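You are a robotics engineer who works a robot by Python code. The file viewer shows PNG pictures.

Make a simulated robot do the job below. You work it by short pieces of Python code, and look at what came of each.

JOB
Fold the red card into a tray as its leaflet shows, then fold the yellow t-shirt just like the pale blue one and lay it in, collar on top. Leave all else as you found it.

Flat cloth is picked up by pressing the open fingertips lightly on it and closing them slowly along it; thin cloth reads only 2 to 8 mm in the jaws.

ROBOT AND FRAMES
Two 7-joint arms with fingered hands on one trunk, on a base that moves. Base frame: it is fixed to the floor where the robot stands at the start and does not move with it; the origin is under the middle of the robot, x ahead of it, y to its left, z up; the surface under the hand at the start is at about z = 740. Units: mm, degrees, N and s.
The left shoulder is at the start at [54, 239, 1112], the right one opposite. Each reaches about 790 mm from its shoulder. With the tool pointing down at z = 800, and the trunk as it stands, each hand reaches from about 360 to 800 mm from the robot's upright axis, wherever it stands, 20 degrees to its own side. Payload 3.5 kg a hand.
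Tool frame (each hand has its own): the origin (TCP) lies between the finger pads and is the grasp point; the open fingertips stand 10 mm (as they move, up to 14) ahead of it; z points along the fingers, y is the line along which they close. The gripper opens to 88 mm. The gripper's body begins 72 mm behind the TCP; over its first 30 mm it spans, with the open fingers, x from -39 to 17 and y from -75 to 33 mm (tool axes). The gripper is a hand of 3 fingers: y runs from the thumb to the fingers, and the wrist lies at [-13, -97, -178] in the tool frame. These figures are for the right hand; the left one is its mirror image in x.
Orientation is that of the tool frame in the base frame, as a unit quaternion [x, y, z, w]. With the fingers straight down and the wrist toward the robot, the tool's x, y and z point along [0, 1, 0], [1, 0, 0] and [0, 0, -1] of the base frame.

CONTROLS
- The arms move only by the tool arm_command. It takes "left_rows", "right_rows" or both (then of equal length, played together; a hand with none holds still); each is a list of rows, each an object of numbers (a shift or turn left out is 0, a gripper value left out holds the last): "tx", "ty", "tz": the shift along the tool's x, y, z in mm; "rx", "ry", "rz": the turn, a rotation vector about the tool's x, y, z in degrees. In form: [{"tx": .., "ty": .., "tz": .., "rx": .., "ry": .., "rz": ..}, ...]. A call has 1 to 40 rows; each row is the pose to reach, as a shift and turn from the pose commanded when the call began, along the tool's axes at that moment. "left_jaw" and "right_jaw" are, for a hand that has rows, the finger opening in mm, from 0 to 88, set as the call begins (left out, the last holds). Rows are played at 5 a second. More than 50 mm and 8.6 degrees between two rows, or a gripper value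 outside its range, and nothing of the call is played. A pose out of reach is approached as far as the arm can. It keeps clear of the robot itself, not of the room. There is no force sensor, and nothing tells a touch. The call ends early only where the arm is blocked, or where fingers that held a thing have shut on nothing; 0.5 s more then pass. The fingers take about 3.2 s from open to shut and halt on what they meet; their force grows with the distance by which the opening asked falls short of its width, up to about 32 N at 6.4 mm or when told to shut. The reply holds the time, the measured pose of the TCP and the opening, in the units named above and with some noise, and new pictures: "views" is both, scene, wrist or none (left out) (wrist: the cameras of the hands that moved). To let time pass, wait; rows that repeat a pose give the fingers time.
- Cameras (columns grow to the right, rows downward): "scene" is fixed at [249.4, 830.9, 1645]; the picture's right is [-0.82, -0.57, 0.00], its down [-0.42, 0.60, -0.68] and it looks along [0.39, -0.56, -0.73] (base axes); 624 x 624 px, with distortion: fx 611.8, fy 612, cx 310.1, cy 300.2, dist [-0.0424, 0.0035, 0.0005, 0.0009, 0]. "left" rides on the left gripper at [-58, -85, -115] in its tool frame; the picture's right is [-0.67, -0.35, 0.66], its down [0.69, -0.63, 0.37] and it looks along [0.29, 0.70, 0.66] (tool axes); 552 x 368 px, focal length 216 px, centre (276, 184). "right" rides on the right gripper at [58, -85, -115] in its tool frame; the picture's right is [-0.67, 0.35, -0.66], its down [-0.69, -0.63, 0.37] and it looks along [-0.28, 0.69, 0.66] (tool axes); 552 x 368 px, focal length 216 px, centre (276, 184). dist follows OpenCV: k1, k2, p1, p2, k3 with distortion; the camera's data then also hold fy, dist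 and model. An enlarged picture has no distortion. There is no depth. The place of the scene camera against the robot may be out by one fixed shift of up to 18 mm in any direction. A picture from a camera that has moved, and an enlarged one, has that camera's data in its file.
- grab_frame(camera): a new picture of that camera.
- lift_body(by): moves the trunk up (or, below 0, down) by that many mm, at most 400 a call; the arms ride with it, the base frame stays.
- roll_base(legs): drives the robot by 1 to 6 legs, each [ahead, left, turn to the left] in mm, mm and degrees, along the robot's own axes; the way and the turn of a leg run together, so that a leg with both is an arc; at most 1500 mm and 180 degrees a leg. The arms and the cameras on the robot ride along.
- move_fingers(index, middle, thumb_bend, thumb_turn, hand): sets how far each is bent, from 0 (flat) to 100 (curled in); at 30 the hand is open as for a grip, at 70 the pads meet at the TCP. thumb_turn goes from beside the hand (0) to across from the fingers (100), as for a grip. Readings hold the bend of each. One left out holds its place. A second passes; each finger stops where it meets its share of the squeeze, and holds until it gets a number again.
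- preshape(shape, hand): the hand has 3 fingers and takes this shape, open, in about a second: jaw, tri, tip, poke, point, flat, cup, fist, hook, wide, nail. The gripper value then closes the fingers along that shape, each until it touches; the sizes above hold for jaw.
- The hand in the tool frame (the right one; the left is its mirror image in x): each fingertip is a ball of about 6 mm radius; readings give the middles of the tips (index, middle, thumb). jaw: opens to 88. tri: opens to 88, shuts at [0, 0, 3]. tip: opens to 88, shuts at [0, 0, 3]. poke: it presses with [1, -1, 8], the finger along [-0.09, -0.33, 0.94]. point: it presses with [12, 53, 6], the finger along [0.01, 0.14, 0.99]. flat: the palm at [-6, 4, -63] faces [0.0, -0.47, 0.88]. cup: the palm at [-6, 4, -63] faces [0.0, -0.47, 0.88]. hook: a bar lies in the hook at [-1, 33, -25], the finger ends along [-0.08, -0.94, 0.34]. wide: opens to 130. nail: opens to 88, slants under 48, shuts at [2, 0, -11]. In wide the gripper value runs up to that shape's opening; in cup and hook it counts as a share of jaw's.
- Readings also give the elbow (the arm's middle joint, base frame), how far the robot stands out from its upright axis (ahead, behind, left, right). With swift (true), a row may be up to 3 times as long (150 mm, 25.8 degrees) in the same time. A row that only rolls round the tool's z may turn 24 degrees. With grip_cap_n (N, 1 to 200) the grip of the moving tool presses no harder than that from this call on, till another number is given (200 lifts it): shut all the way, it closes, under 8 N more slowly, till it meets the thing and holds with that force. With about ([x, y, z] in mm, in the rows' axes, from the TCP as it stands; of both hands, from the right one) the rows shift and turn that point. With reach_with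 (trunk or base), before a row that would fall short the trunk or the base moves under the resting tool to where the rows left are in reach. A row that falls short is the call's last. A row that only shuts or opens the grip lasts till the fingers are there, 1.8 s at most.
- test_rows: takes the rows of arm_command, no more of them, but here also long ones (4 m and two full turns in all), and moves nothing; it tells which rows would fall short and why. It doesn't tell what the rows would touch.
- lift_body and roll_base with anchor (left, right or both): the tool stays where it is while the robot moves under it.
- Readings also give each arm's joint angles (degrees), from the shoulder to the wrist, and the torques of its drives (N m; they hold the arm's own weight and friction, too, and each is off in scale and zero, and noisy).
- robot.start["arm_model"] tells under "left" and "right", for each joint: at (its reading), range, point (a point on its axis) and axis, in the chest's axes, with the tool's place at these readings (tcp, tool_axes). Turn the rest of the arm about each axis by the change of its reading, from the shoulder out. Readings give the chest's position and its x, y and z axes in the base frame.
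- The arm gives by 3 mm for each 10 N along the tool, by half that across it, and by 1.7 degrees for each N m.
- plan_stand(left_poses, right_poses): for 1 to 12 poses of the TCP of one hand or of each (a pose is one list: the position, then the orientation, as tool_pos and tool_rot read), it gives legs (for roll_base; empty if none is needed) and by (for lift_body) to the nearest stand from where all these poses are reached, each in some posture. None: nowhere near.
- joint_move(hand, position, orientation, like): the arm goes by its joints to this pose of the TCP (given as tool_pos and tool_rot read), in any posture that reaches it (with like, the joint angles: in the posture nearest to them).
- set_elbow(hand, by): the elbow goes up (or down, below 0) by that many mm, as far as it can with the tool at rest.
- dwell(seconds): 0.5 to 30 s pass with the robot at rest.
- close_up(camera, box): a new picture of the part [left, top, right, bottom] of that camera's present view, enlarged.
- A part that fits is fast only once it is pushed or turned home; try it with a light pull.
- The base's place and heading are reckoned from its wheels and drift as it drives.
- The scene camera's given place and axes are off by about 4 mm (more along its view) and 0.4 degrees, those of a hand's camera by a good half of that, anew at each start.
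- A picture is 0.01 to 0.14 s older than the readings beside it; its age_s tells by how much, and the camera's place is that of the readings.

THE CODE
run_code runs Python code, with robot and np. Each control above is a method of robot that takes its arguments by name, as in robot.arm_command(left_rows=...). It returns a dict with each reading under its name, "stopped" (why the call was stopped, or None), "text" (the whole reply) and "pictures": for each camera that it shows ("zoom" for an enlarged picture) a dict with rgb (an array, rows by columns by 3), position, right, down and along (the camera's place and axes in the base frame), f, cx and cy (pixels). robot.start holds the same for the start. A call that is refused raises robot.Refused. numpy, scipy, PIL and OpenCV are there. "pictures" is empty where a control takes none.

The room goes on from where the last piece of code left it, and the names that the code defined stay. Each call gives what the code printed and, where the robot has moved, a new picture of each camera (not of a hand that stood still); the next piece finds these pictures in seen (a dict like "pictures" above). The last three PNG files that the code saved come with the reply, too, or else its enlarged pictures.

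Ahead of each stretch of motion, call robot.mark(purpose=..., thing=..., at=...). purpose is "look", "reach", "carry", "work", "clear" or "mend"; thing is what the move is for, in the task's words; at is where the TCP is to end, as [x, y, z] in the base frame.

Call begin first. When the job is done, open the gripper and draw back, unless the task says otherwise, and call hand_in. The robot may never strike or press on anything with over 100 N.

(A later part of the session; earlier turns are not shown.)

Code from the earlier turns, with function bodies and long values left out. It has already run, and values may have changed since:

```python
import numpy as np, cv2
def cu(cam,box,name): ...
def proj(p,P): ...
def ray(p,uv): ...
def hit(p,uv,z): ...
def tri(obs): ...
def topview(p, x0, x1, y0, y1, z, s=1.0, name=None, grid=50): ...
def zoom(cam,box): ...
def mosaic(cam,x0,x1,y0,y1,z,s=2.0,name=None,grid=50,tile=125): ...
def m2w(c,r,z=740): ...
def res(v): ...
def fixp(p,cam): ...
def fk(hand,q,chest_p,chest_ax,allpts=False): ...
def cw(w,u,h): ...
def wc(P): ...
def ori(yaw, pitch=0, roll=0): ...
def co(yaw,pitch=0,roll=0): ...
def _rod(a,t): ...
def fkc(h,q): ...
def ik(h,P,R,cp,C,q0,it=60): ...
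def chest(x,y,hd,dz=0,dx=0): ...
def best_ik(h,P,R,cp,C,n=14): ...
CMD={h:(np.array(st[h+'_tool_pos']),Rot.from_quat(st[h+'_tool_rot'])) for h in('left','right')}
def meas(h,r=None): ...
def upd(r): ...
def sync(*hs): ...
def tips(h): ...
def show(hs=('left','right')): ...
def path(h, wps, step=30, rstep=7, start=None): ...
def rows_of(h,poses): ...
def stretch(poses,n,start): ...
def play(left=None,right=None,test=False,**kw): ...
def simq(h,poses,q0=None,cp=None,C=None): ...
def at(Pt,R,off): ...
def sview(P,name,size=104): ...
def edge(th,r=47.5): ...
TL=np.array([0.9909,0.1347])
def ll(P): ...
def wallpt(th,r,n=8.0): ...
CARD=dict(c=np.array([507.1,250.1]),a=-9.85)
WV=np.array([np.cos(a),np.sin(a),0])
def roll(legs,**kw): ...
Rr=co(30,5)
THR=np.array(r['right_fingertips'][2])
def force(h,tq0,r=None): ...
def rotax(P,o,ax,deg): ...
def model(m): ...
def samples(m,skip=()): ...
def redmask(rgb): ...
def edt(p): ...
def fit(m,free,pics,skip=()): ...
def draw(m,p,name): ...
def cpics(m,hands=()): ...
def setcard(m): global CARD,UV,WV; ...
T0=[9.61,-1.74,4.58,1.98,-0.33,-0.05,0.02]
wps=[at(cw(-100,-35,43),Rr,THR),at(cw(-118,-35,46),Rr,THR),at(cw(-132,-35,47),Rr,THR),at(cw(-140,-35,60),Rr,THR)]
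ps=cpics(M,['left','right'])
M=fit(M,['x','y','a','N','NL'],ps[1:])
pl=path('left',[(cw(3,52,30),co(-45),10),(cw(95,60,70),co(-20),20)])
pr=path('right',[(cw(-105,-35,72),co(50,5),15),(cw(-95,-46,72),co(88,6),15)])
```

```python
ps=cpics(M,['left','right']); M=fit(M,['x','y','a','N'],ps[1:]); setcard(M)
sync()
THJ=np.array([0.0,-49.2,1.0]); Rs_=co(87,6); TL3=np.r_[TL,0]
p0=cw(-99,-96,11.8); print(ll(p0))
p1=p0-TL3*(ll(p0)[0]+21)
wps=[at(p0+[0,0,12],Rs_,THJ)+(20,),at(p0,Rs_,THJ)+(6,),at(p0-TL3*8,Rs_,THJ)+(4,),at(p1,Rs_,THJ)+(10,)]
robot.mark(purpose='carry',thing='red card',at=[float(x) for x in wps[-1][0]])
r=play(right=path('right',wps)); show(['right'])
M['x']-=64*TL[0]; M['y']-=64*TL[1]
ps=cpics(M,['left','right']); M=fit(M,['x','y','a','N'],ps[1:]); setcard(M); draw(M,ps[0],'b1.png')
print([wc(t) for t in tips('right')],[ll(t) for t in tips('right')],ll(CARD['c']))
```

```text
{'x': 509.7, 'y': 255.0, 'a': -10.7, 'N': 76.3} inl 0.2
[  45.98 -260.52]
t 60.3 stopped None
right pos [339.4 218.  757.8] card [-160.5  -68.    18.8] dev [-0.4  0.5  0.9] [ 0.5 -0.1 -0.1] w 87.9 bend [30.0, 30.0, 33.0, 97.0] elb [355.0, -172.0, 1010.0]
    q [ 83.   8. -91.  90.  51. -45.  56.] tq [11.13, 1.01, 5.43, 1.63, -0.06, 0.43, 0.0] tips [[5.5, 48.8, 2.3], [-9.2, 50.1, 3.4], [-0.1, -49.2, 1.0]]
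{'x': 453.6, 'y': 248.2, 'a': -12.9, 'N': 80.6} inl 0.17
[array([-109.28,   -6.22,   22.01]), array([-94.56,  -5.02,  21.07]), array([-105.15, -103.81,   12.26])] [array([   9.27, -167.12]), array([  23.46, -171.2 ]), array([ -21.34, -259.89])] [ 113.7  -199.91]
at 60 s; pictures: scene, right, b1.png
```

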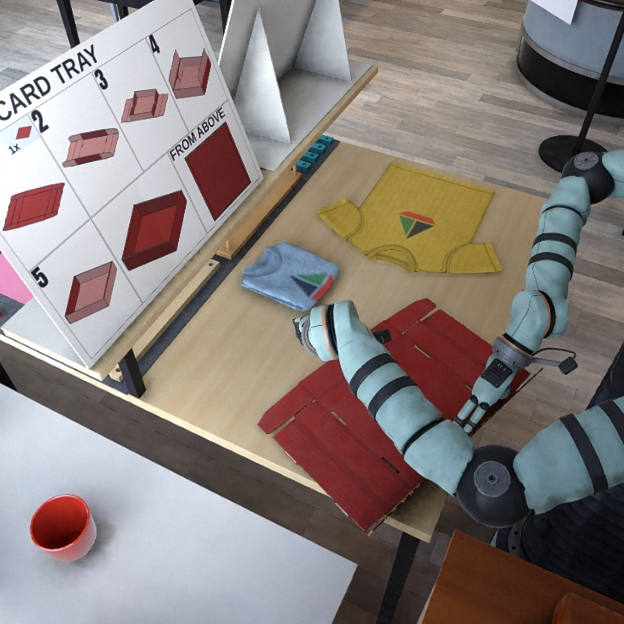

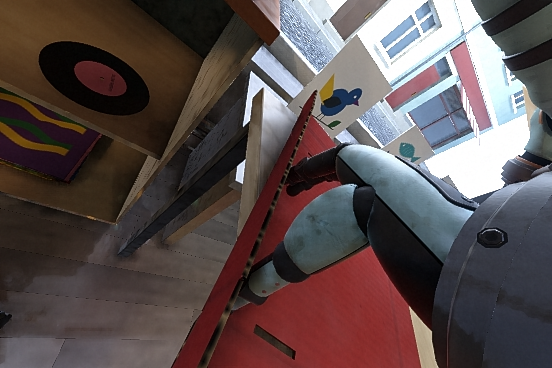

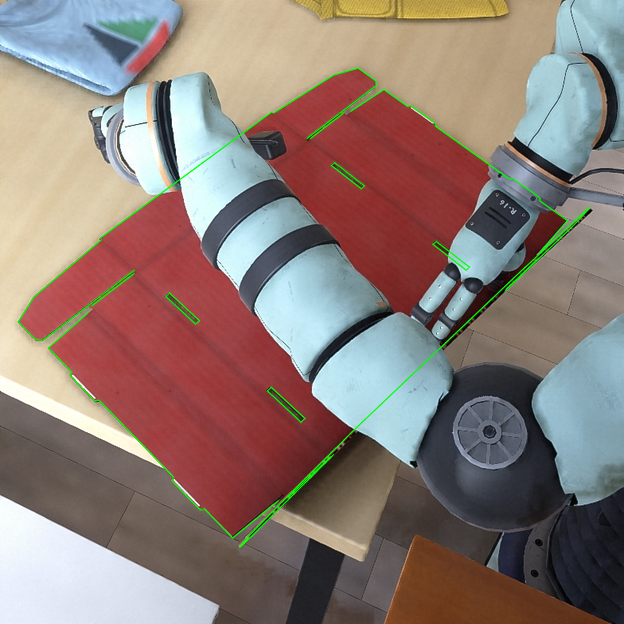

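```python
HK=np.array([-5.8,28.8,-13.3]); Rh=co(-5,0)
Pt=CMD['right'][0]; 
pr=path('right',[(Pt+[0,0,-7.0],None,0.9)])
pl=path('left',[at(cw(184,55,50),Rh,HK)+(12,),at(cw(184,55,18),Rh,HK)+(8,)])
robot.mark(purpose='work',thing='red card far long wall',at=[float(x) for x in pl[-1][0]])
r=play(left=pl,right=pr); show()
M['tw']=6; M['tu']=2; M['dz']=12
ps=cpics(M,['left','right']); M=fit(M,['x','y','a','N','tw','tu','dz'],ps[1:]); setcard(M); draw(M,ps[0],'b1.png'); draw(M,ps[-2],'b2.png')
print([wc(p) for p in model(M)['F']],[wc(t) for t in tips('left')],wc(tips('right')[2]))
```

```text
t 62.3 stopped None
left pos [619.5 274.9 743.7] card [155.7  63.2   4.7] dev [-0.1 -0.1  0. ] [ 0.  -0.4 -0.2] w 40.0 bend [59.0, 53.0, 72.0, 13.0] elb [260.0, 419.0, 954.0]
    q [ 47.  48. -36.  77.  67. -58.  26.] tq [10.61, 7.07, 4.59, 3.2, 0.04, 0.34, 0.15] tips [[-6.2, 28.0, -13.7], [9.1, 31.1, -9.2], [-42.3, 40.7, -34.8]]
right pos [339.4 218.  751.5] card [-104.5  -55.    12.5] dev [-0.4  0.5  1.6] [ 0.2  0.  -0.1] w 82.9 bend [30.0, 30.0, 34.0, 97.0] elb [354.0, -171.0, 1006.0]
    q [ 82.   7. -92.  89.  51. -44.  55.] tq [10.41, 0.96, 4.31, 1.19, -0.03, 0.12, 0.01] tips [[5.4, 49.7, 2.1], [-9.2, 50.1, 3.4], [0.6, -51.3, 1.5]]
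{'x': 453.4, 'y': 246.4, 'a': -13.0, 'N': 78.2, 'tw': 6.3, 'tu': 2.3, 'dz': 9.3} inl 0.18
[array([ 160.12, -111.41,   24.48]), array([159.16, 111.41,  33.26])] [array([182.69,  56.37,  18.57]), array([187.19,  71.34,  14.13]), array([191.96,  19.24,  39.67])] [-106.01 -104.14    5.44]
at 62 s; pictures: scene, right, left, b1.png, b2.png
```

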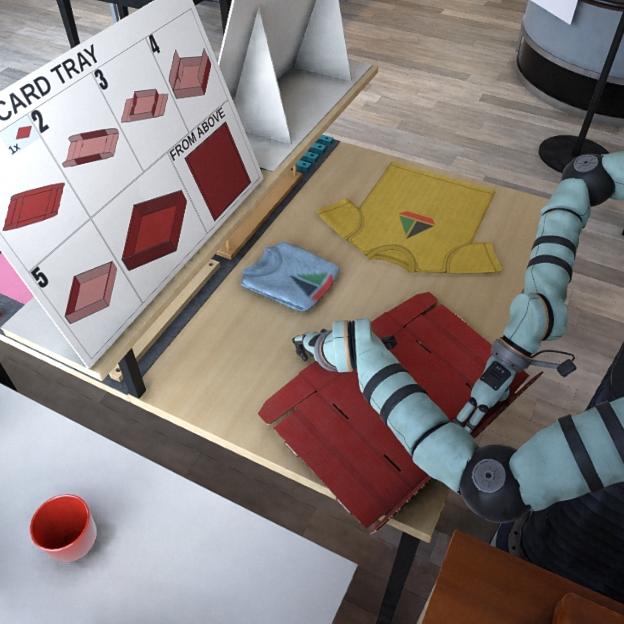

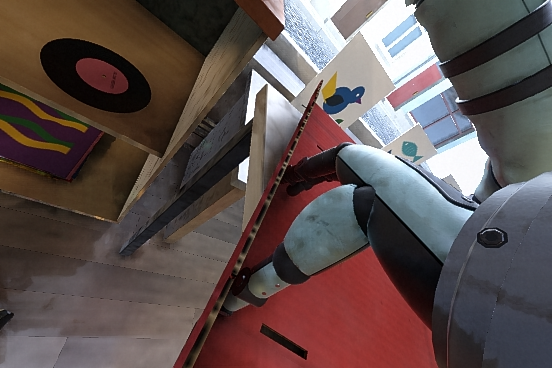

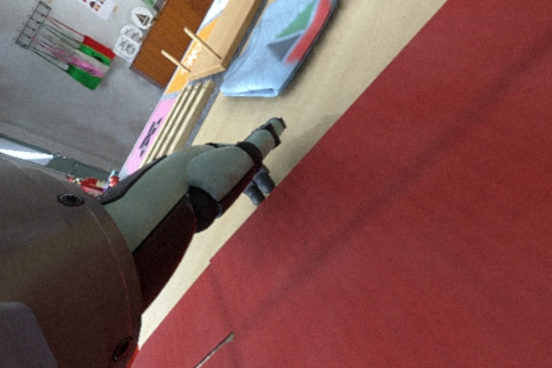

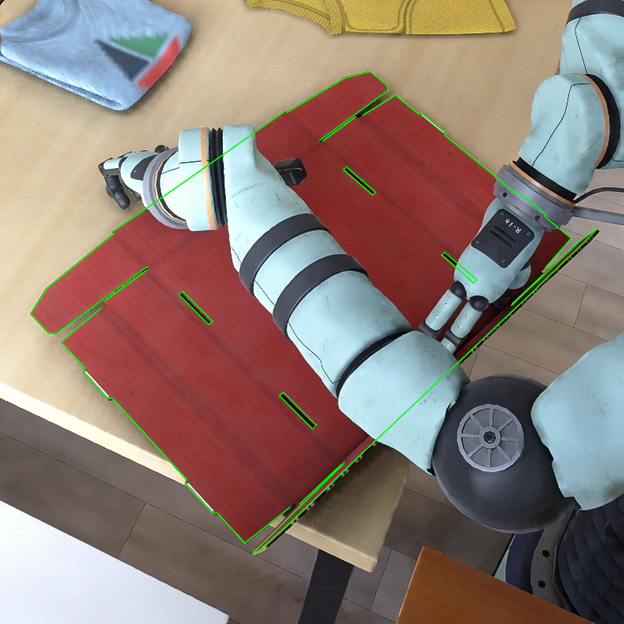

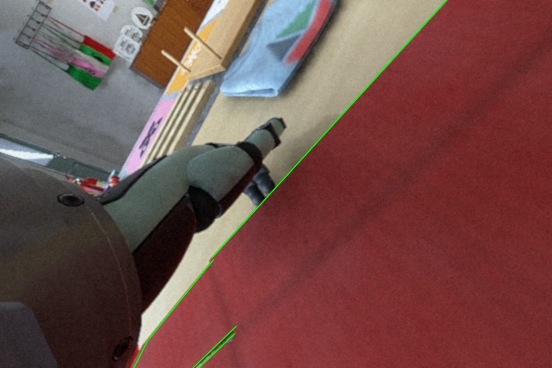

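```python
HK=np.array([-6.2,28.0,-13.7])
pl=path('left',[at(cw(172,55,15.5),Rh,HK)+(8,),at(cw(151,55,15.5),Rh,HK)+(7,)])
robot.mark(purpose='reach',thing='red card far long wall',at=[float(x) for x in pl[-1][0]])
r=play(left=pl); show(['left'])
Pt,Rt=CMD['right']
pr=path('right',[(Pt+[0,0,4],None,2),(Pt+[0,0,14]+WV*6,None,8),(cw(-40,-58,40),co(65,3),25),(cw(12,-58,35),co(45,0),25)])
robot.mark(purpose='reach',thing='red card floor',at=[float(x) for x in cw(12,-58,8)])
r=play(right=pr); show()
ps=cpics(M,['left','right']); M=fit(M,['x','y','a','N','tw','tu','dz'],ps[1:]); setcard(M); draw(M,ps[0],'b1.png'); draw(M,ps[-2],'b2.png')
print([wc(p) for p in model(M)['F']],[wc(t) for t in tips('left')])
```

```text
t 63.7 stopped None
left pos [588.2 280.1 741.3] card [123.8  63.1   2.3] dev [ 0.  -0.5  0.5] [-0.  -0.6 -0.2] w 40.0 bend [59.0, 53.0, 72.0, 13.0] elb [235.0, 439.0, 952.0]
    q [ 42.  51. -36.  85.  65. -59.  30.] tq [10.05, 6.62, 4.45, 2.88, 0.13, 0.35, 0.03] tips [[-6.2, 28.0, -13.7], [9.1, 31.1, -9.2], [-42.3, 40.7, -34.8]]
t 66.4 stopped None
left pos [588.6 280.4 740.9] card [124.1  63.5   1.9] dev [ 0.4 -0.2  0.1] [ 0.  -0.4 -0.2] w 40.0 bend [59.0, 53.0, 78.0, 13.0] elb [235.0, 439.0, 952.0]
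    q [ 42.  51. -36.  85.  65. -59.  30.] tq [10.19, 7.0, 5.05, 3.34, 0.07, 0.42, 0.08] tips [[-6.2, 28.0, -13.7], [9.1, 31.1, -9.2], [-42.4, 40.1, -34.6]]
right pos [451.6 187.4 773.9] card [ 11.5 -57.9  34.9] dev [-0.4  0.2 -0.1] [ 0.4  0.2 -0. ] w 83.1 bend [30.0, 30.0, 34.0, 97.0] elb [351.0, -158.0, 1010.0]
    q [ 82.   5. -82.  78.  56. -76.  92.] tq [12.72, 1.02, 5.1, 1.58, -0.32, 0.08, -0.01] tips [[6.4, 50.5, 2.6], [-9.2, 50.1, 3.4], [-0.7, -50.1, 1.4]]
{'x': 453.4, 'y': 248.8, 'a': -13.2, 'N': 79.5, 'tw': 4.6, 'tu': 1.6, 'dz': 7.2} inl 0.16
[array([ 160.33, -111.46,   18.98]), array([159.83, 111.46,  25.24])] [array([151.66,  53.08,  15.77]), array([156.09,  68.07,  11.33]), array([160.46,  15.94,  36.66])]
at 66 s; pictures: scene, right, left, b1.png, b2.png
```

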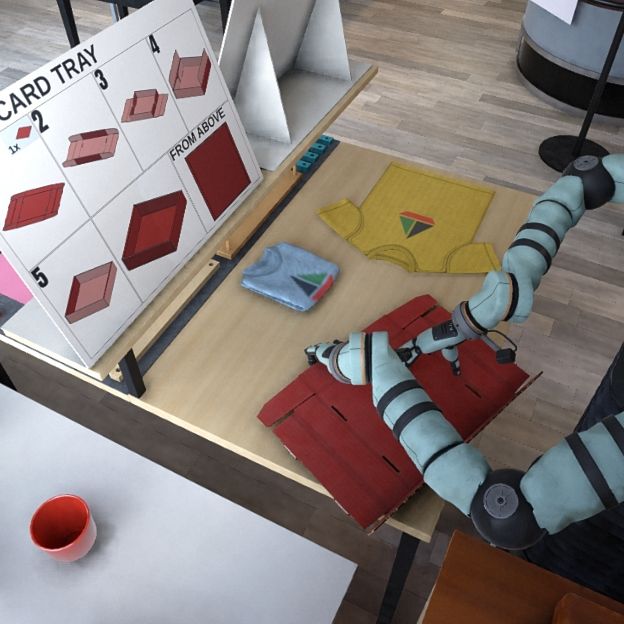

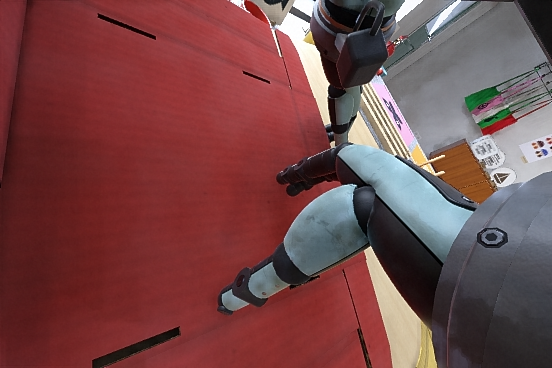

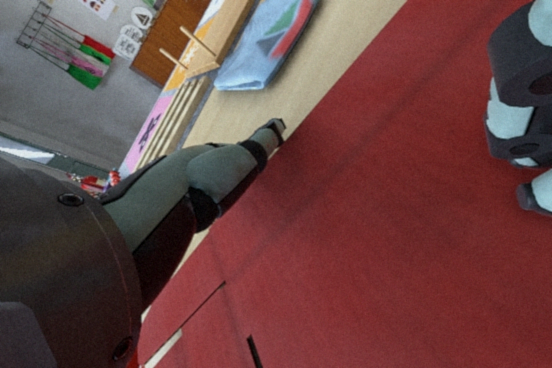

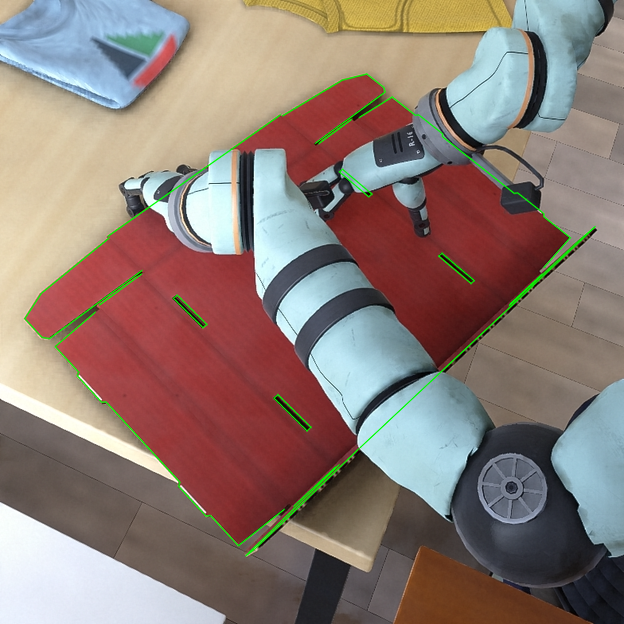

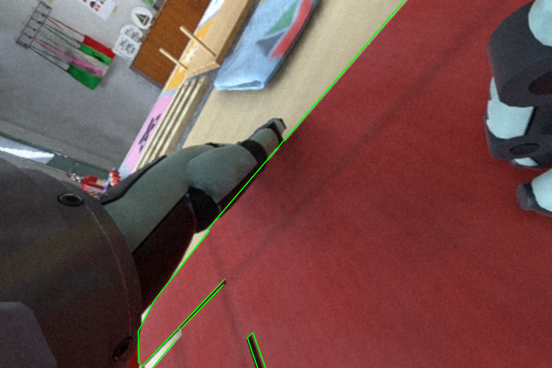

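```python
robot.mark(purpose='work',thing='red card far long wall',at=[float(x) for x in at(cw(84,50,31),Rh,HK)[0]])
r=play(right=path('right',[(cw(12,-58,22),co(45,1),7),(cw(12,-58,6.5),co(45,1),2.5)]),left=path('left',[at(cw(149,53,17),Rh,HK)])); show()
wps=[]
for th,rr,n in ((42,40,7),(55,40,7),(68,40,7),(81,40,7),(94,40,7),(107,41,7),(120,41,7),(132,42,7),(143,42,7)):
    e,h=wallpt(th,rr,n); wps.append(at(cw(e,50,h),Rh,HK))
if not r['stopped']:
    r=play(left=path('left',wps,step=15)); show(); print([wc(t) for t in tips('left')])
    print(force('left',[10.19,7.0,5.05,3.34,0.07,0.42,0.08]))
    M.update(tw=0,tu=0,dz=0,F=138)
    ps=cpics(M,['left','right']); M=fit(M,['x','y','a','N','F','FL','FR'],ps[1:]); setcard(M); draw(M,ps[0],'b1.png')
```

```text
t 68.4 stopped None
left pos [586.1 281.1 739.7] card [121.8  61.8   0.7] dev [ 0.3  0.3 -2.6] [0.2 0.1 0. ] w 40.0 bend [59.0, 53.0, 78.0, 13.0] elb [235.0, 439.0, 952.0]
    q [ 42.  51. -36.  85.  66. -59.  31.] tq [13.43, 6.84, 6.92, 4.82, 0.2, 1.09, 0.11] tips [[-6.3, 28.3, -13.1], [9.1, 31.1, -9.2], [-42.4, 40.1, -34.6]]
right pos [452.1 190.5 751.3] card [ 12.1 -57.   12.3] dev [0.3 0.9 5.8] [ 0.7 -1.   0.2] w 82.7 bend [30.0, 30.0, 34.0, 97.0] elb [345.0, -154.0, 998.0]
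    q [ 81.   4. -85.  76.  51. -72.  93.] tq [6.85, 1.2, 1.07, -0.92, 0.99, -0.05, -0.06] tips [[6.4, 50.5, 2.6], [-9.2, 50.1, 3.4], [-0.7, -50.1, 1.4]]
t 70.7 stopped None
left pos [523.3 291.4 759.7] card [58.3 57.5 20.7] dev [ 1.3 -1.3  2.5] [-0.2 -0.5 -0. ] w 39.1 bend [62.0, 52.0, 78.0, 13.0] elb [186.0, 480.0, 966.0]
    q [ 32.  60. -32. 103.  64. -61.  39.] tq [3.75, 8.22, 2.98, 2.51, 0.51, -0.41, -0.02] tips [[-6.5, 25.8, -15.3], [9.1, 31.1, -9.2], [-42.4, 40.1, -34.6]]
right pos [450.4 190.7 750.7] card [ 10.4 -57.2  11.7] dev [-1.4  1.1  5.2] [ 0.6 -0.4  0.3] w 78.7 bend [30.0, 29.0, 38.0, 97.0] elb [345.0, -153.0, 998.0]
    q [ 81.   3. -85.  76.  51. -72.  92.] tq [8.27, 3.06, 1.89, -1.54, 0.2, -0.45, 0.09] tips [[6.4, 50.5, 2.6], [-8.9, 50.8, 2.3], [-0.5, -47.4, 1.6]]
[array([83.32, 48.85, 36.26]), array([89.96, 63.96, 30.21]), array([94.4 , 11.9 , 55.69])]
[11.39 -4.45  1.52]
{'x': 450.3, 'y': 251.1, 'a': -11.8, 'N': 78.7, 'F': 140.8, 'FL': 0.0, 'FR': -0.8} inl 0.18
at 71 s; pictures: scene, right, left, b1.png
```

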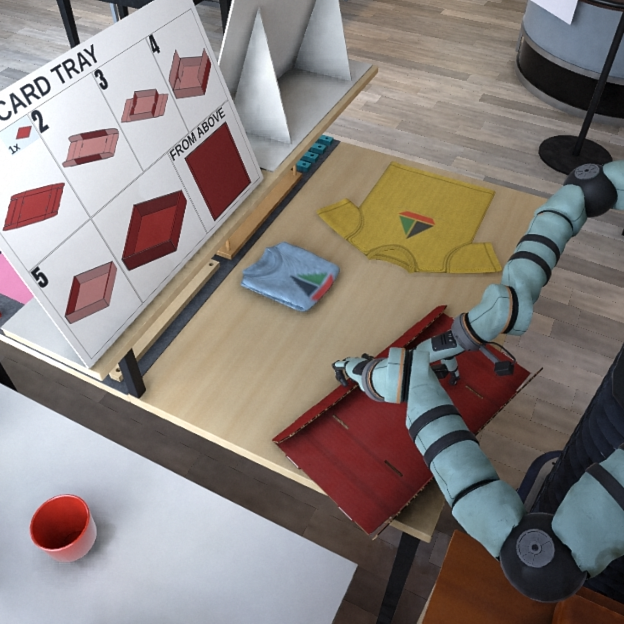

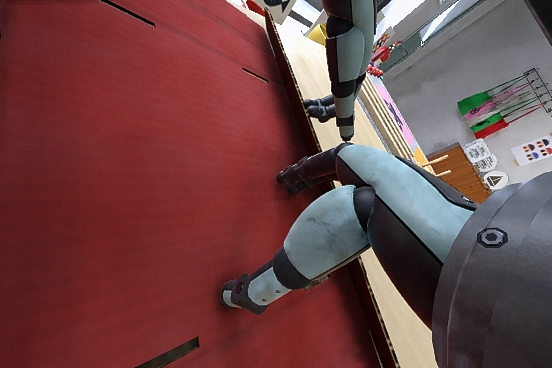

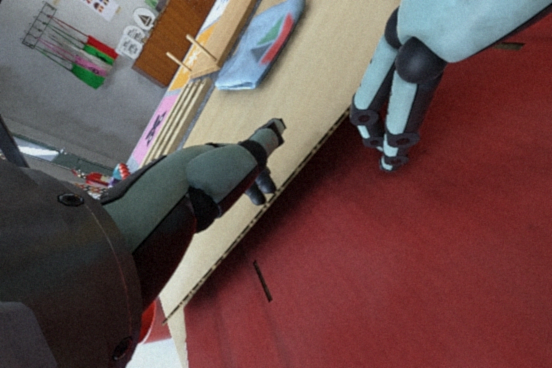

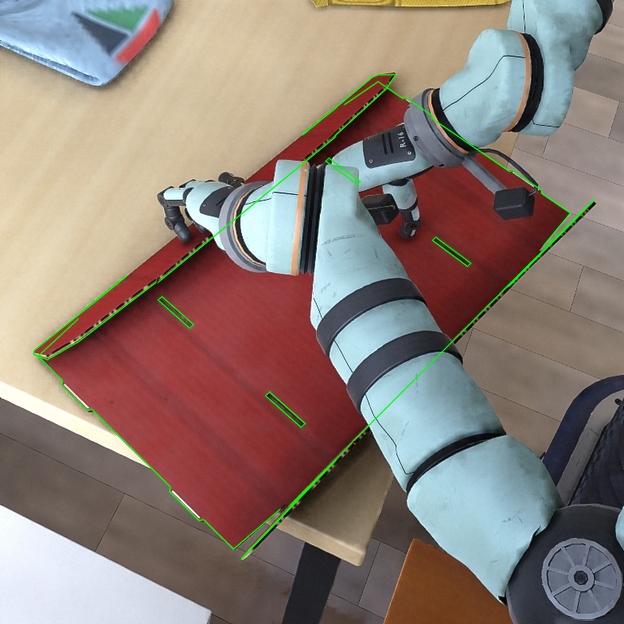

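```python
Pt,Rt=CMD['left']
r=play(left=path('left',[(Pt-WV*4.5+[0,0,-6],None,4)])); show(['left']); print(force('left',[10.19,7.0,5.05,3.34,0.07,0.42,0.08]))
r=upd(robot.dwell(seconds=8)); show(['left'])
M['F']=149; ps=cpics(M,['left','right']); M=fit(M,['x','y','a','F','FL','FR'],ps[1:]); setcard(M); draw(M,ps[0],'b2.png')
wps=[at(cw(92,50,38),Rh,HK),at(cw(112,50,44),Rh,HK),at(cw(133,50,44),Rh,HK),at(cw(142,55,62),Rh,HK)]
robot.mark(purpose='clear',thing='red card far long wall',at=[float(x) for x in wps[-1][0]])
r=play(left=path('left',wps,step=20)); show()
M.update(F=85,FL=0,FR=0); ps=cpics(M,['left','right']); M=fit(M,['x','y','a','N','F','FL','FR'],ps[1:]); setcard(M); draw(M,ps[0],'b1.png')
```

```text
t 73.7 stopped None
left pos [520.1 292.4 757.7] card [59.9 54.7 18.7] dev [ 2.5 -1.3  6.5] [-0.3 -1.1 -0. ] w 40.0 bend [58.0, 51.0, 78.0, 13.0] elb [181.0, 481.0, 965.0]
    q [ 30.  60. -32. 104.  63. -60.  39.] tq [-0.92, 6.34, -1.18, 1.3, 0.79, -1.11, -0.06] tips [[-6.9, 29.3, -14.2], [7.7, 33.3, -9.8], [-42.4, 40.1, -34.6]]
[12.67 -3.15 11.57]
t 81.7 stopped None
left pos [520.4 292.2 758.1] card [60.2 54.5 19.1] dev [ 2.8 -1.5  6.9] [-0.2 -1.3 -0.1] w 40.0 bend [59.0, 53.0, 78.0, 13.0] elb [181.0, 481.0, 965.0]
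    q [ 30.  60. -32. 104.  62. -60.  39.] tq [-0.73, 6.43, -1.41, 1.28, 1.03, -1.35, -0.04] tips [[-6.6, 28.2, -13.8], [7.9, 31.3, -8.7], [-42.4, 40.1, -34.6]]
{'x': 449.5, 'y': 250.8, 'a': -11.5, 'F': 144.1, 'FL': 3.6, 'FR': -8.2} inl 0.16
t 84.5 stopped None
left pos [575.3 290.9 787. ] card [115.2  64.4  48. ] dev [ 0.4  0.1 -0.3] [-0.1 -0.3 -0.2] w 40.0 bend [60.0, 53.0, 78.0, 13.0] elb [227.0, 460.0, 973.0]
    q [ 41.  57. -32.  93.  71. -65.  34.] tq [9.34, 7.75, 5.17, 3.26, 0.03, 0.35, 0.14] tips [[-6.6, 28.2, -13.8], [8.7, 31.1, -8.1], [-42.4, 40.1, -34.6]]
right pos [451.1 190.8 750.4] card [ 13.6 -58.5  11.4] dev [-0.7  1.2  4.9] [ 0.5 -0.2  0.1] w 77.4 bend [30.0, 30.0, 38.0, 97.0] elb [345.0, -153.0, 999.0]
    q [ 81.   3. -84.  75.  52. -72.  92.] tq [8.42, 1.74, 1.75, -0.37, 0.33, -0.18, -0.03] tips [[6.4, 50.5, 2.6], [-9.1, 50.0, 2.6], [-0.5, -47.9, 0.0]]
{'x': 449.3, 'y': 251.0, 'a': -11.5, 'N': 79.3, 'F': 85.8, 'FL': -0.0, 'FR': -0.5} inl 0.17
at 85 s; pictures: scene, left, b2.png, b1.png
```

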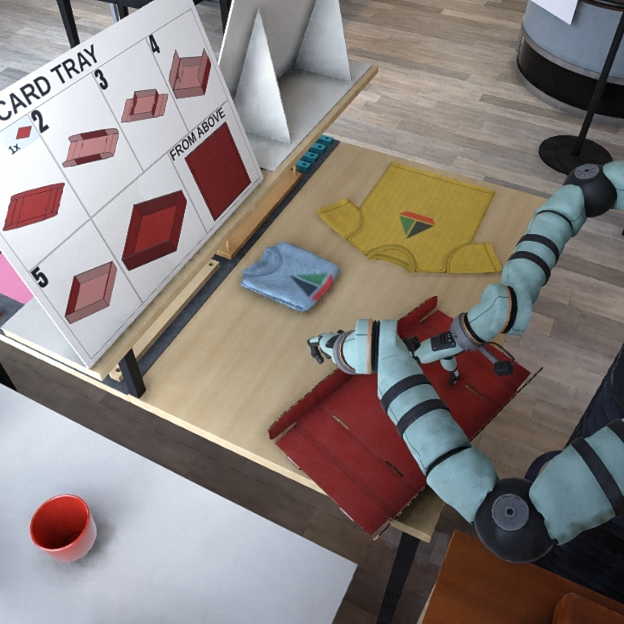

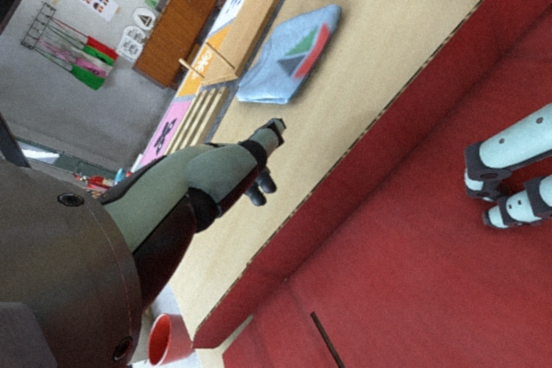

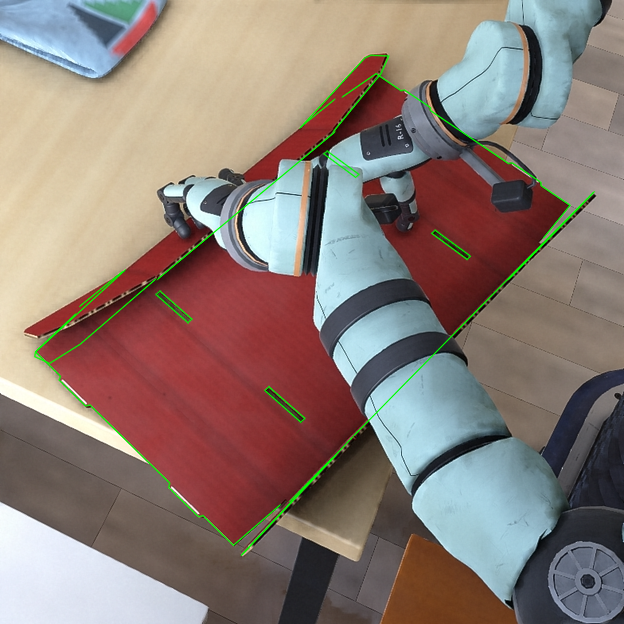

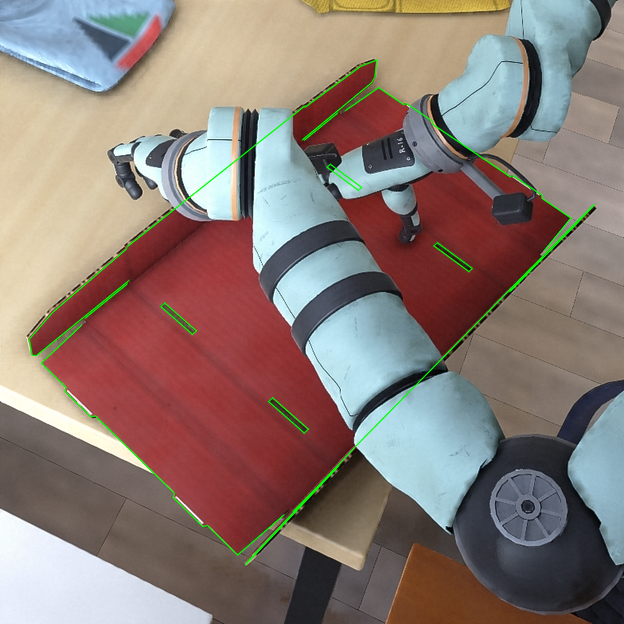

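```python
def earpt(sw,su,e,r,h,wall,n=10):
    t=np.radians(e); w0=113.5+h*np.cos(np.radians(wall))
    return cw(sw*(w0-r*np.sin(t)+n*np.cos(t)),su*(111.5+r*np.cos(t)+n*np.sin(t)),h)
IXL=np.array([-0.5,49.2,1.7]); Re=co(-20,0)
robot.mark(purpose='reach',thing='red card far left ear',at=[float(x) for x in at(earpt(1,1,-12,70,30,86),Re,IXL)[0]])
r=play(left=path('left',[(cw(112,100,72),co(-10),25),at(earpt(1,1,-12,70,72,86),Re,IXL)+(25,)]))
r=upd(robot.preshape(shape='nail',hand='left'))
wps=[at(earpt(1,1,-12,70,31,86),Re,IXL)+(15,)]
for e in (0,18,36,54,72,90,108,124,138,148,153): wps.append(at(earpt(1,1,e,70,31,86),Re,IXL))
robot.mark(purpose='work',thing='red card far left ear',at=[float(x) for x in wps[-1][0]])
r=play(left=path('left',wps,step=25),left_jaw=88); show(); print([wc(t) for t in tips('left')])
M['FL']=150; ps=cpics(M,['left','right']); M=fit(M,['x','y','a','N','F','FL'],ps[1:]); setcard(M); draw(M,ps[0],'b1.png')
```

```text
t 90.4 stopped None
left pos [492.  314.4 771.2] card [29.2 70.6 32.2] dev [ 0.2 -0.4 -0.5] [ 0.1 -0.4  0. ] w 87.0 bend [30.0, 93.0, 30.0, 97.0] elb [157.0, 501.0, 984.0]
    q [ 25.  66. -26. 105.  80. -57.  15.] tq [6.39, 8.85, 5.16, 2.66, 0.18, 0.4, 0.04] tips [[0.0, 48.8, 2.0], [8.5, -3.1, -39.3], [0.6, -49.9, 1.2]]
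right pos [451.2 190.6 750.8] card [ 13.9 -58.8  11.8] dev [-0.6  1.   5.3] [ 0.5 -0.4  0.1] w 78.0 bend [30.0, 30.0, 38.0, 97.0] elb [345.1, -153.0, 999.0]
    q [ 81.   3. -85.  75.  52. -72.  92.] tq [7.92, 1.27, 1.24, -0.72, 0.43, -0.06, -0.03] tips [[6.4, 50.5, 2.6], [-9.1, 50.0, 2.6], [1.6, -47.2, 1.1]]
[array([75.05, 53.97, 30.43]), array([28.93, 79.57, 71.52]), array([-17.52,  88.22,  30.77])]
{'x': 449.5, 'y': 250.9, 'a': -11.6, 'N': 78.9, 'F': 82.3, 'FL': 153.7} inl 0.16
at 91 s; pictures: scene, left, b1.png
```

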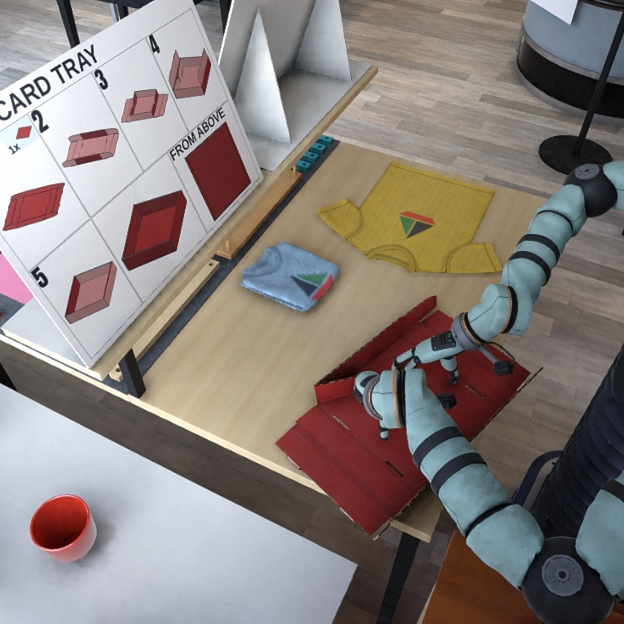

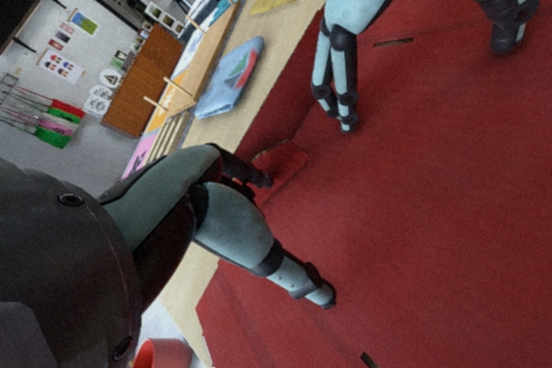

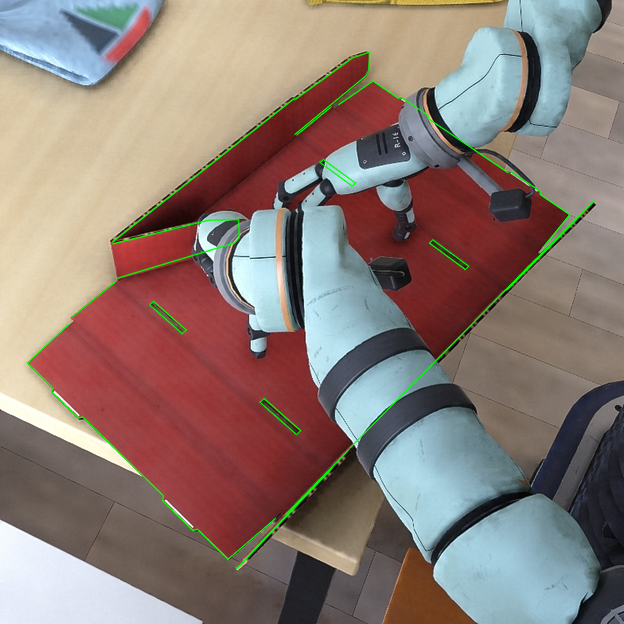

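```python
Re2=co(-85,0)
wps=[at(cw(58,85,31),Re,IXL),at(cw(48,128,31),co(-30),IXL),at(cw(30,160,45),co(-45),IXL),at(cw(-70,178,72),co(-68),IXL),at(cw(-135,180,68),co(-82),IXL),at(earpt(-1,1,-12,70,36,79),Re2,IXL)+(16,)]
pl=path('left',wps,step=30); play(left=pl,test=True)
robot.mark(purpose='reach',thing='red card near left ear',at=[float(x) for x in wps[-1][0]])
r=play(left=pl); show(['left'])
M['FL']=92; ps=cpics(M,['left','right']); M=fit(M,['x','y','a','N','F','FL'],ps[1:]); setcard(M); draw(M,ps[0],'b1.png')
```

```text
every row is in reach
left fingertips at the last pose, as now bent (base frame): [[343.0, 454.0, 774.0], [357.0, 505.0, 815.0], [355.0, 552.0, 775.0]]
t 96.2 stopped None
left pos [349.  502.6 775.8] card [-148.9  226.4   36.8] dev [-0.5 -0.5 -0.9] [-0.  -0.5 -0.1] w 88.0 bend [30.0, 93.0, 30.0, 97.0] elb [100.0, 530.0, 1029.0]
    q [   9.   76.   -9.   77.  148. -106.  -76.] tq [4.11, 12.09, 4.47, 0.96, 0.3, 0.1, 0.04] tips [[0.3, 49.5, 3.1], [8.5, -3.1, -39.3], [0.6, -49.9, 1.2]]
{'x': 449.6, 'y': 250.7, 'a': -11.5, 'N': 78.7, 'F': 82.2, 'FL': 85.6} inl 0.15
at 96 s; pictures: scene, left, b1.png
```

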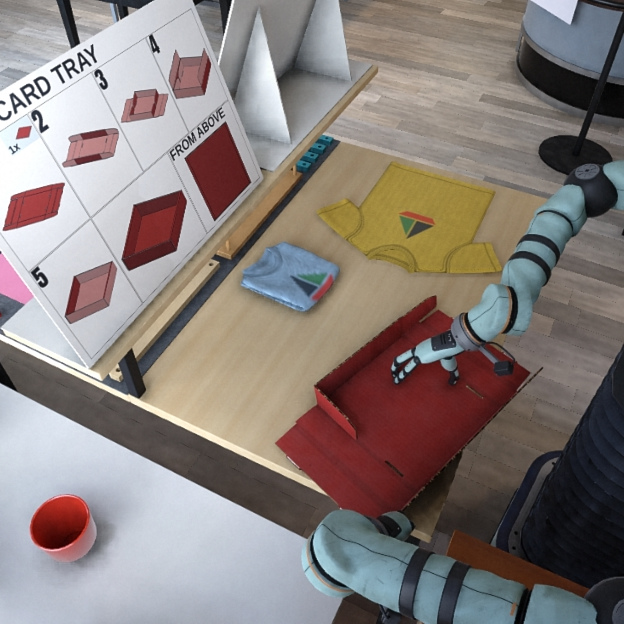

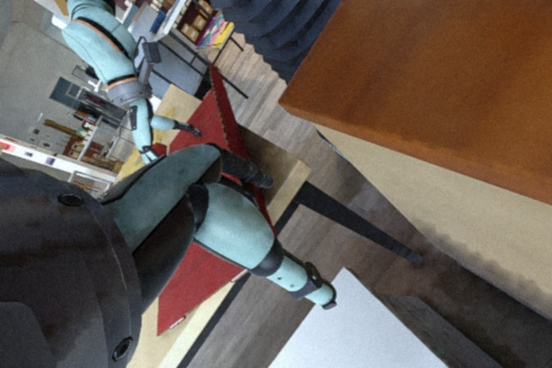

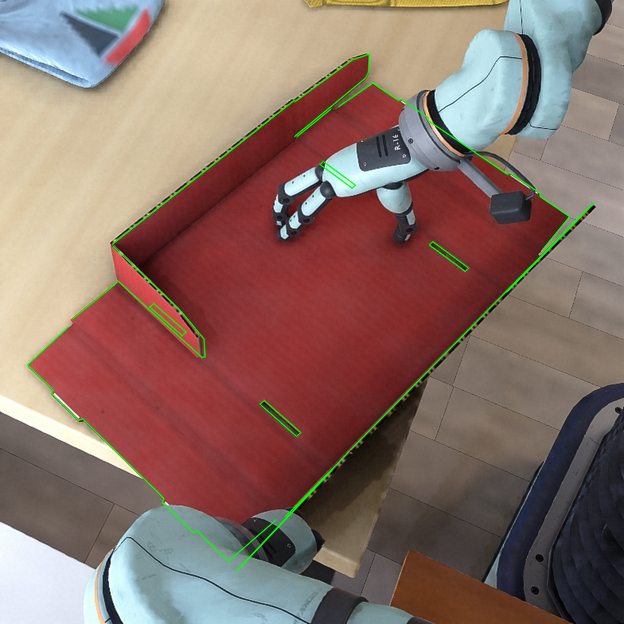

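```python
IXL=np.array([0.0,49.2,2.4])
wps=[]
for e in (0,18,36,54,72,90,108,124,138,150,157,160): wps.append(at(earpt(-1,1,e,70,36,79),co(-85+min(e,120)/8,0),IXL))
robot.mark(purpose='work',thing='red card near left ear',at=[float(x) for x in wps[-1][0]])
r=play(left=path('left',wps,step=25)); show(['left']); print([wc(t) for t in tips('left')])
M['NL']=157; ps=cpics(M,['left','right']); M=fit(M,['x','y','a','N','F','FL','NL'],ps[1:]); setcard(M); draw(M,ps[0],'b2.png')
Re3=co(-70,0)
wps=[at(cw(-66,80,36),Re3,IXL),at(cw(-54,115,36),Re3,IXL),at(cw(-52,138,42),Re3,IXL),at(cw(-45,135,75),co(-62),IXL),(cw(-20,100,85),co(-50))]
robot.mark(purpose='clear',thing='red card near left ear',at=[float(x) for x in wps[-1][0]])
r=play(left=path('left',wps,step=25)); show(['left'])
M['NL']=90; ps=cpics(M,['left','right']); M=fit(M,['x','y','a','N','F','FL','NL'],ps[1:]); setcard(M); draw(M,ps[0],'b1.png'); draw(M,ps[-2],'b3.png')
```

```text
t 99.2 stopped None
left pos [366.8 364.7 776.7] card [-103.9   95.1   37.7] dev [-0.1 -0.3 -0.7] [-0.2 -0.2  0.1] w 81.9 bend [30.0, 93.0, 30.0, 97.0] elb [89.0, 526.0, 1013.0]
    q [  6.  73.  -9. 105. 128. -78. -51.] tq [4.03, 9.43, 4.59, 1.79, 0.44, 0.09, 0.08] tips [[-0.1, 51.0, 0.9], [8.5, -3.1, -39.3], [0.6, -49.9, 1.2]]
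[array([-86.43,  47.18,  37.02]), array([-97.18, 101.05,  77.02]), array([-120.51,  142.15,   36.29])]
{'x': 449.0, 'y': 250.7, 'a': -11.6, 'N': 76.5, 'F': 81.3, 'FL': 85.4, 'NL': 156.9} inl 0.18
t 102.0 stopped None
left pos [449.1 352.2 823.5] card [-20.3  99.4  84.5] dev [-0.4 -0.5 -0.5] [ 0.1 -0.4  0.2] w 88.0 bend [30.0, 93.0, 30.0, 97.0] elb [136.0, 523.0, 1026.0]
    q [ 21.  75. -16. 102. 119. -70. -28.] tq [5.52, 9.96, 5.59, 1.54, 0.41, 0.38, 0.08] tips [[0.1, 50.3, 1.7], [8.5, -3.1, -39.3], [0.6, -49.9, 1.2]]
{'x': 448.7, 'y': 250.6, 'a': -11.7, 'N': 77.9, 'F': 80.6, 'FL': 85.2, 'NL': 83.1} inl 0.16
at 102 s; pictures: scene, left, b2.png, b1.png, b3.png
```

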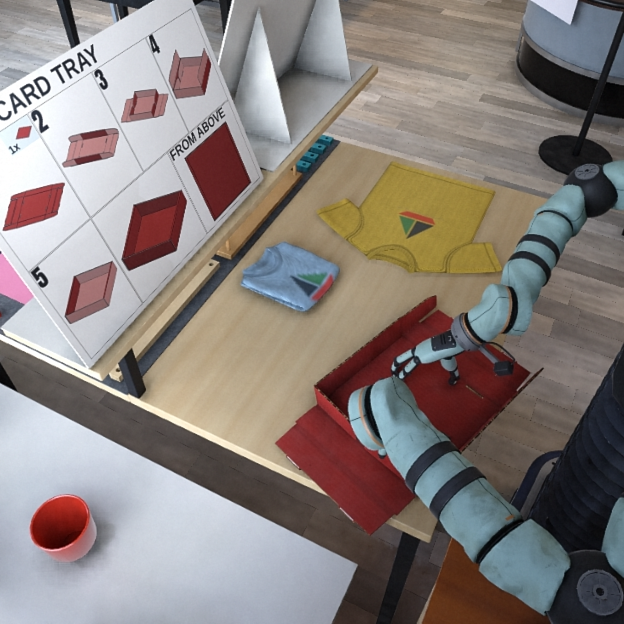

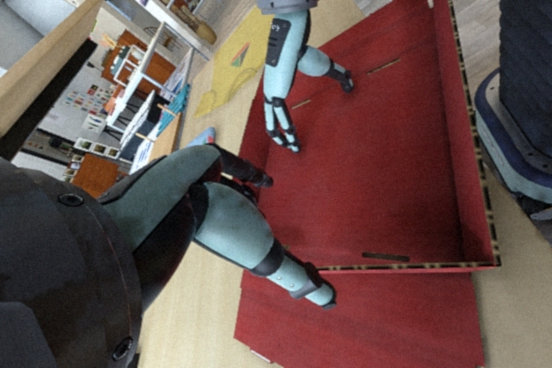

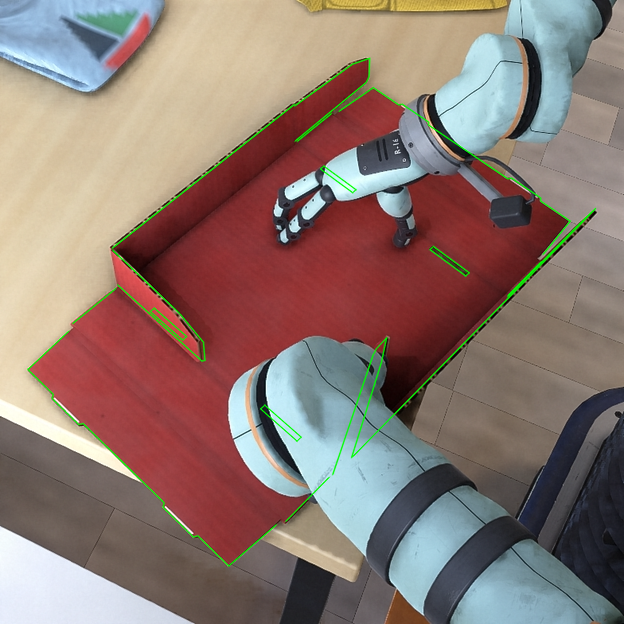

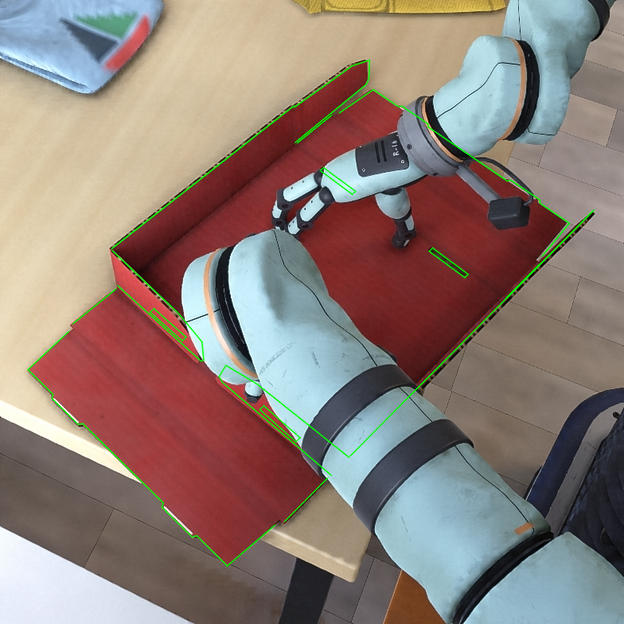

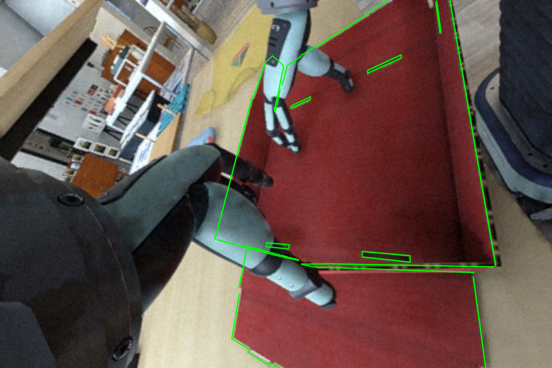

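```python
IXR=np.array([-0.3,48.6,2.3]); Re=co(22,0)
Pm,Rm=meas('right')
pr=path('right',[(cw(14,-60,30),co(45,0),10),(cw(30,-85,70),co(38),25),at(earpt(1,-1,-12,70,72,81),Re,IXR)+(25,)])
pl=path('left',[(cw(-8,62,72),co(-45),10),(cw(-2,50,35),co(-45),12),(cw(-2,50,15),co(-45),8),(cw(-2,50,6),co(-45),3)])
robot.mark(purpose='reach',thing='red card far right ear',at=[float(x) for x in at(earpt(1,-1,-12,70,33,81),Re,IXR)[0]])
r=play(left=pl,right=pr)
r=upd(robot.preshape(shape='nail',hand='right')); show()
ps=cpics(M,['left','right']); M=fit(M,['x','y','a','N','F','FL','NL'],ps[1:]); setcard(M)
wps=[at(earpt(1,-1,-12,70,33,81),Re,IXR)+(15,)]
for e in (0,18,36,54,72,90,108,124,138,150,157,159): wps.append(at(earpt(1,-1,e,70,33,81),Re,IXR))
robot.mark(purpose='work',thing='red card far right ear',at=[float(x) for x in wps[-1][0]])
r=play(right=path('right',wps,step=25),right_jaw=88); show(); print([wc(t) for t in tips('right')])
M['FR']=157; ps=cpics(M,['left','right']); M=fit(M,['x','y','a','N','F','FR'],ps[1:]); setcard(M); draw(M,ps[0],'b1.png')
```

```text
t 106.5 stopped None
left pos [457.7 299.1 748.3] card [-1.  49.3  9.3] dev [ 0.8 -0.9  3.3] [ 0.1 -0.4  0.1] w 82.8 bend [30.0, 93.0, 30.0, 97.0] elb [151.0, 497.0, 972.0]
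    q [ 23.  64. -25. 102. 100. -61. -21.] tq [2.56, 7.82, 2.01, 0.75, -0.4, -0.3, -0.05] tips [[0.1, 50.3, 1.7], [8.5, -3.1, -39.3], [0.1, -51.4, 1.4]]
right pos [510.   37.8 813.3] card [ 103.4 -195.9   74.3] dev [-0.6  0.   0. ] [ 0.4 -0.3  0.3] w 81.8 bend [31.0, 92.0, 34.0, 97.0] elb [369.0, -274.0, 1037.0]
    q [ 82.  28. -79.  97.  63. -90. 110.] tq [13.24, 2.3, 5.57, 1.03, -0.27, 0.06, 0.03] tips [[0.6, 47.8, 2.1], [-6.3, -3.2, -37.6], [-0.2, -49.7, 0.4]]
{'x': 448.9, 'y': 250.9, 'a': -11.5, 'N': 78.1, 'F': 81.6, 'FL': 83.7, 'NL': 90.1} inl 0.17
t 110.8 stopped None
left pos [458.1 298.8 749.4] card [-0.5 48.8 10.4] dev [ 1.2 -1.2  4.4] [-0.5 -0.6  0.1] w 76.3 bend [34.0, 93.0, 34.0, 97.0] elb [149.0, 497.0, 972.0]
    q [ 23.  64. -25. 101. 100. -60. -21.] tq [1.12, 8.48, 0.38, -0.08, -0.72, -1.04, -0.07] tips [[0.3, 45.8, 3.0], [8.5, -3.1, -39.3], [-0.6, -49.4, 1.1]]
right pos [473.8 177.4 775.1] card [ 39.1 -67.1  36.1] dev [0.2 0.4 0.8] [ 0.3 -0.2  0.1] w 83.2 bend [31.0, 93.0, 30.0, 97.0] elb [341.0, -134.0, 1006.0]
    q [ 82.   0. -80.  71.  58. -90. 112.] tq [12.63, 0.1, 5.2, 1.02, -0.37, -0.01, 0.01] tips [[-0.2, 49.8, 1.7], [-7.5, -3.5, -38.8], [0.0, -51.6, 0.7]]
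[array([ 85.4 , -48.65,  34.63]), array([ 38.56, -75.53,  74.85]), array([ -8.75, -86.31,  35.16])]
{'x': 448.5, 'y': 251.1, 'a': -11.7, 'N': 77.7, 'F': 80.8, 'FR': 160.3} inl 0.15
at 111 s; pictures: scene, right, left, b1.png
```

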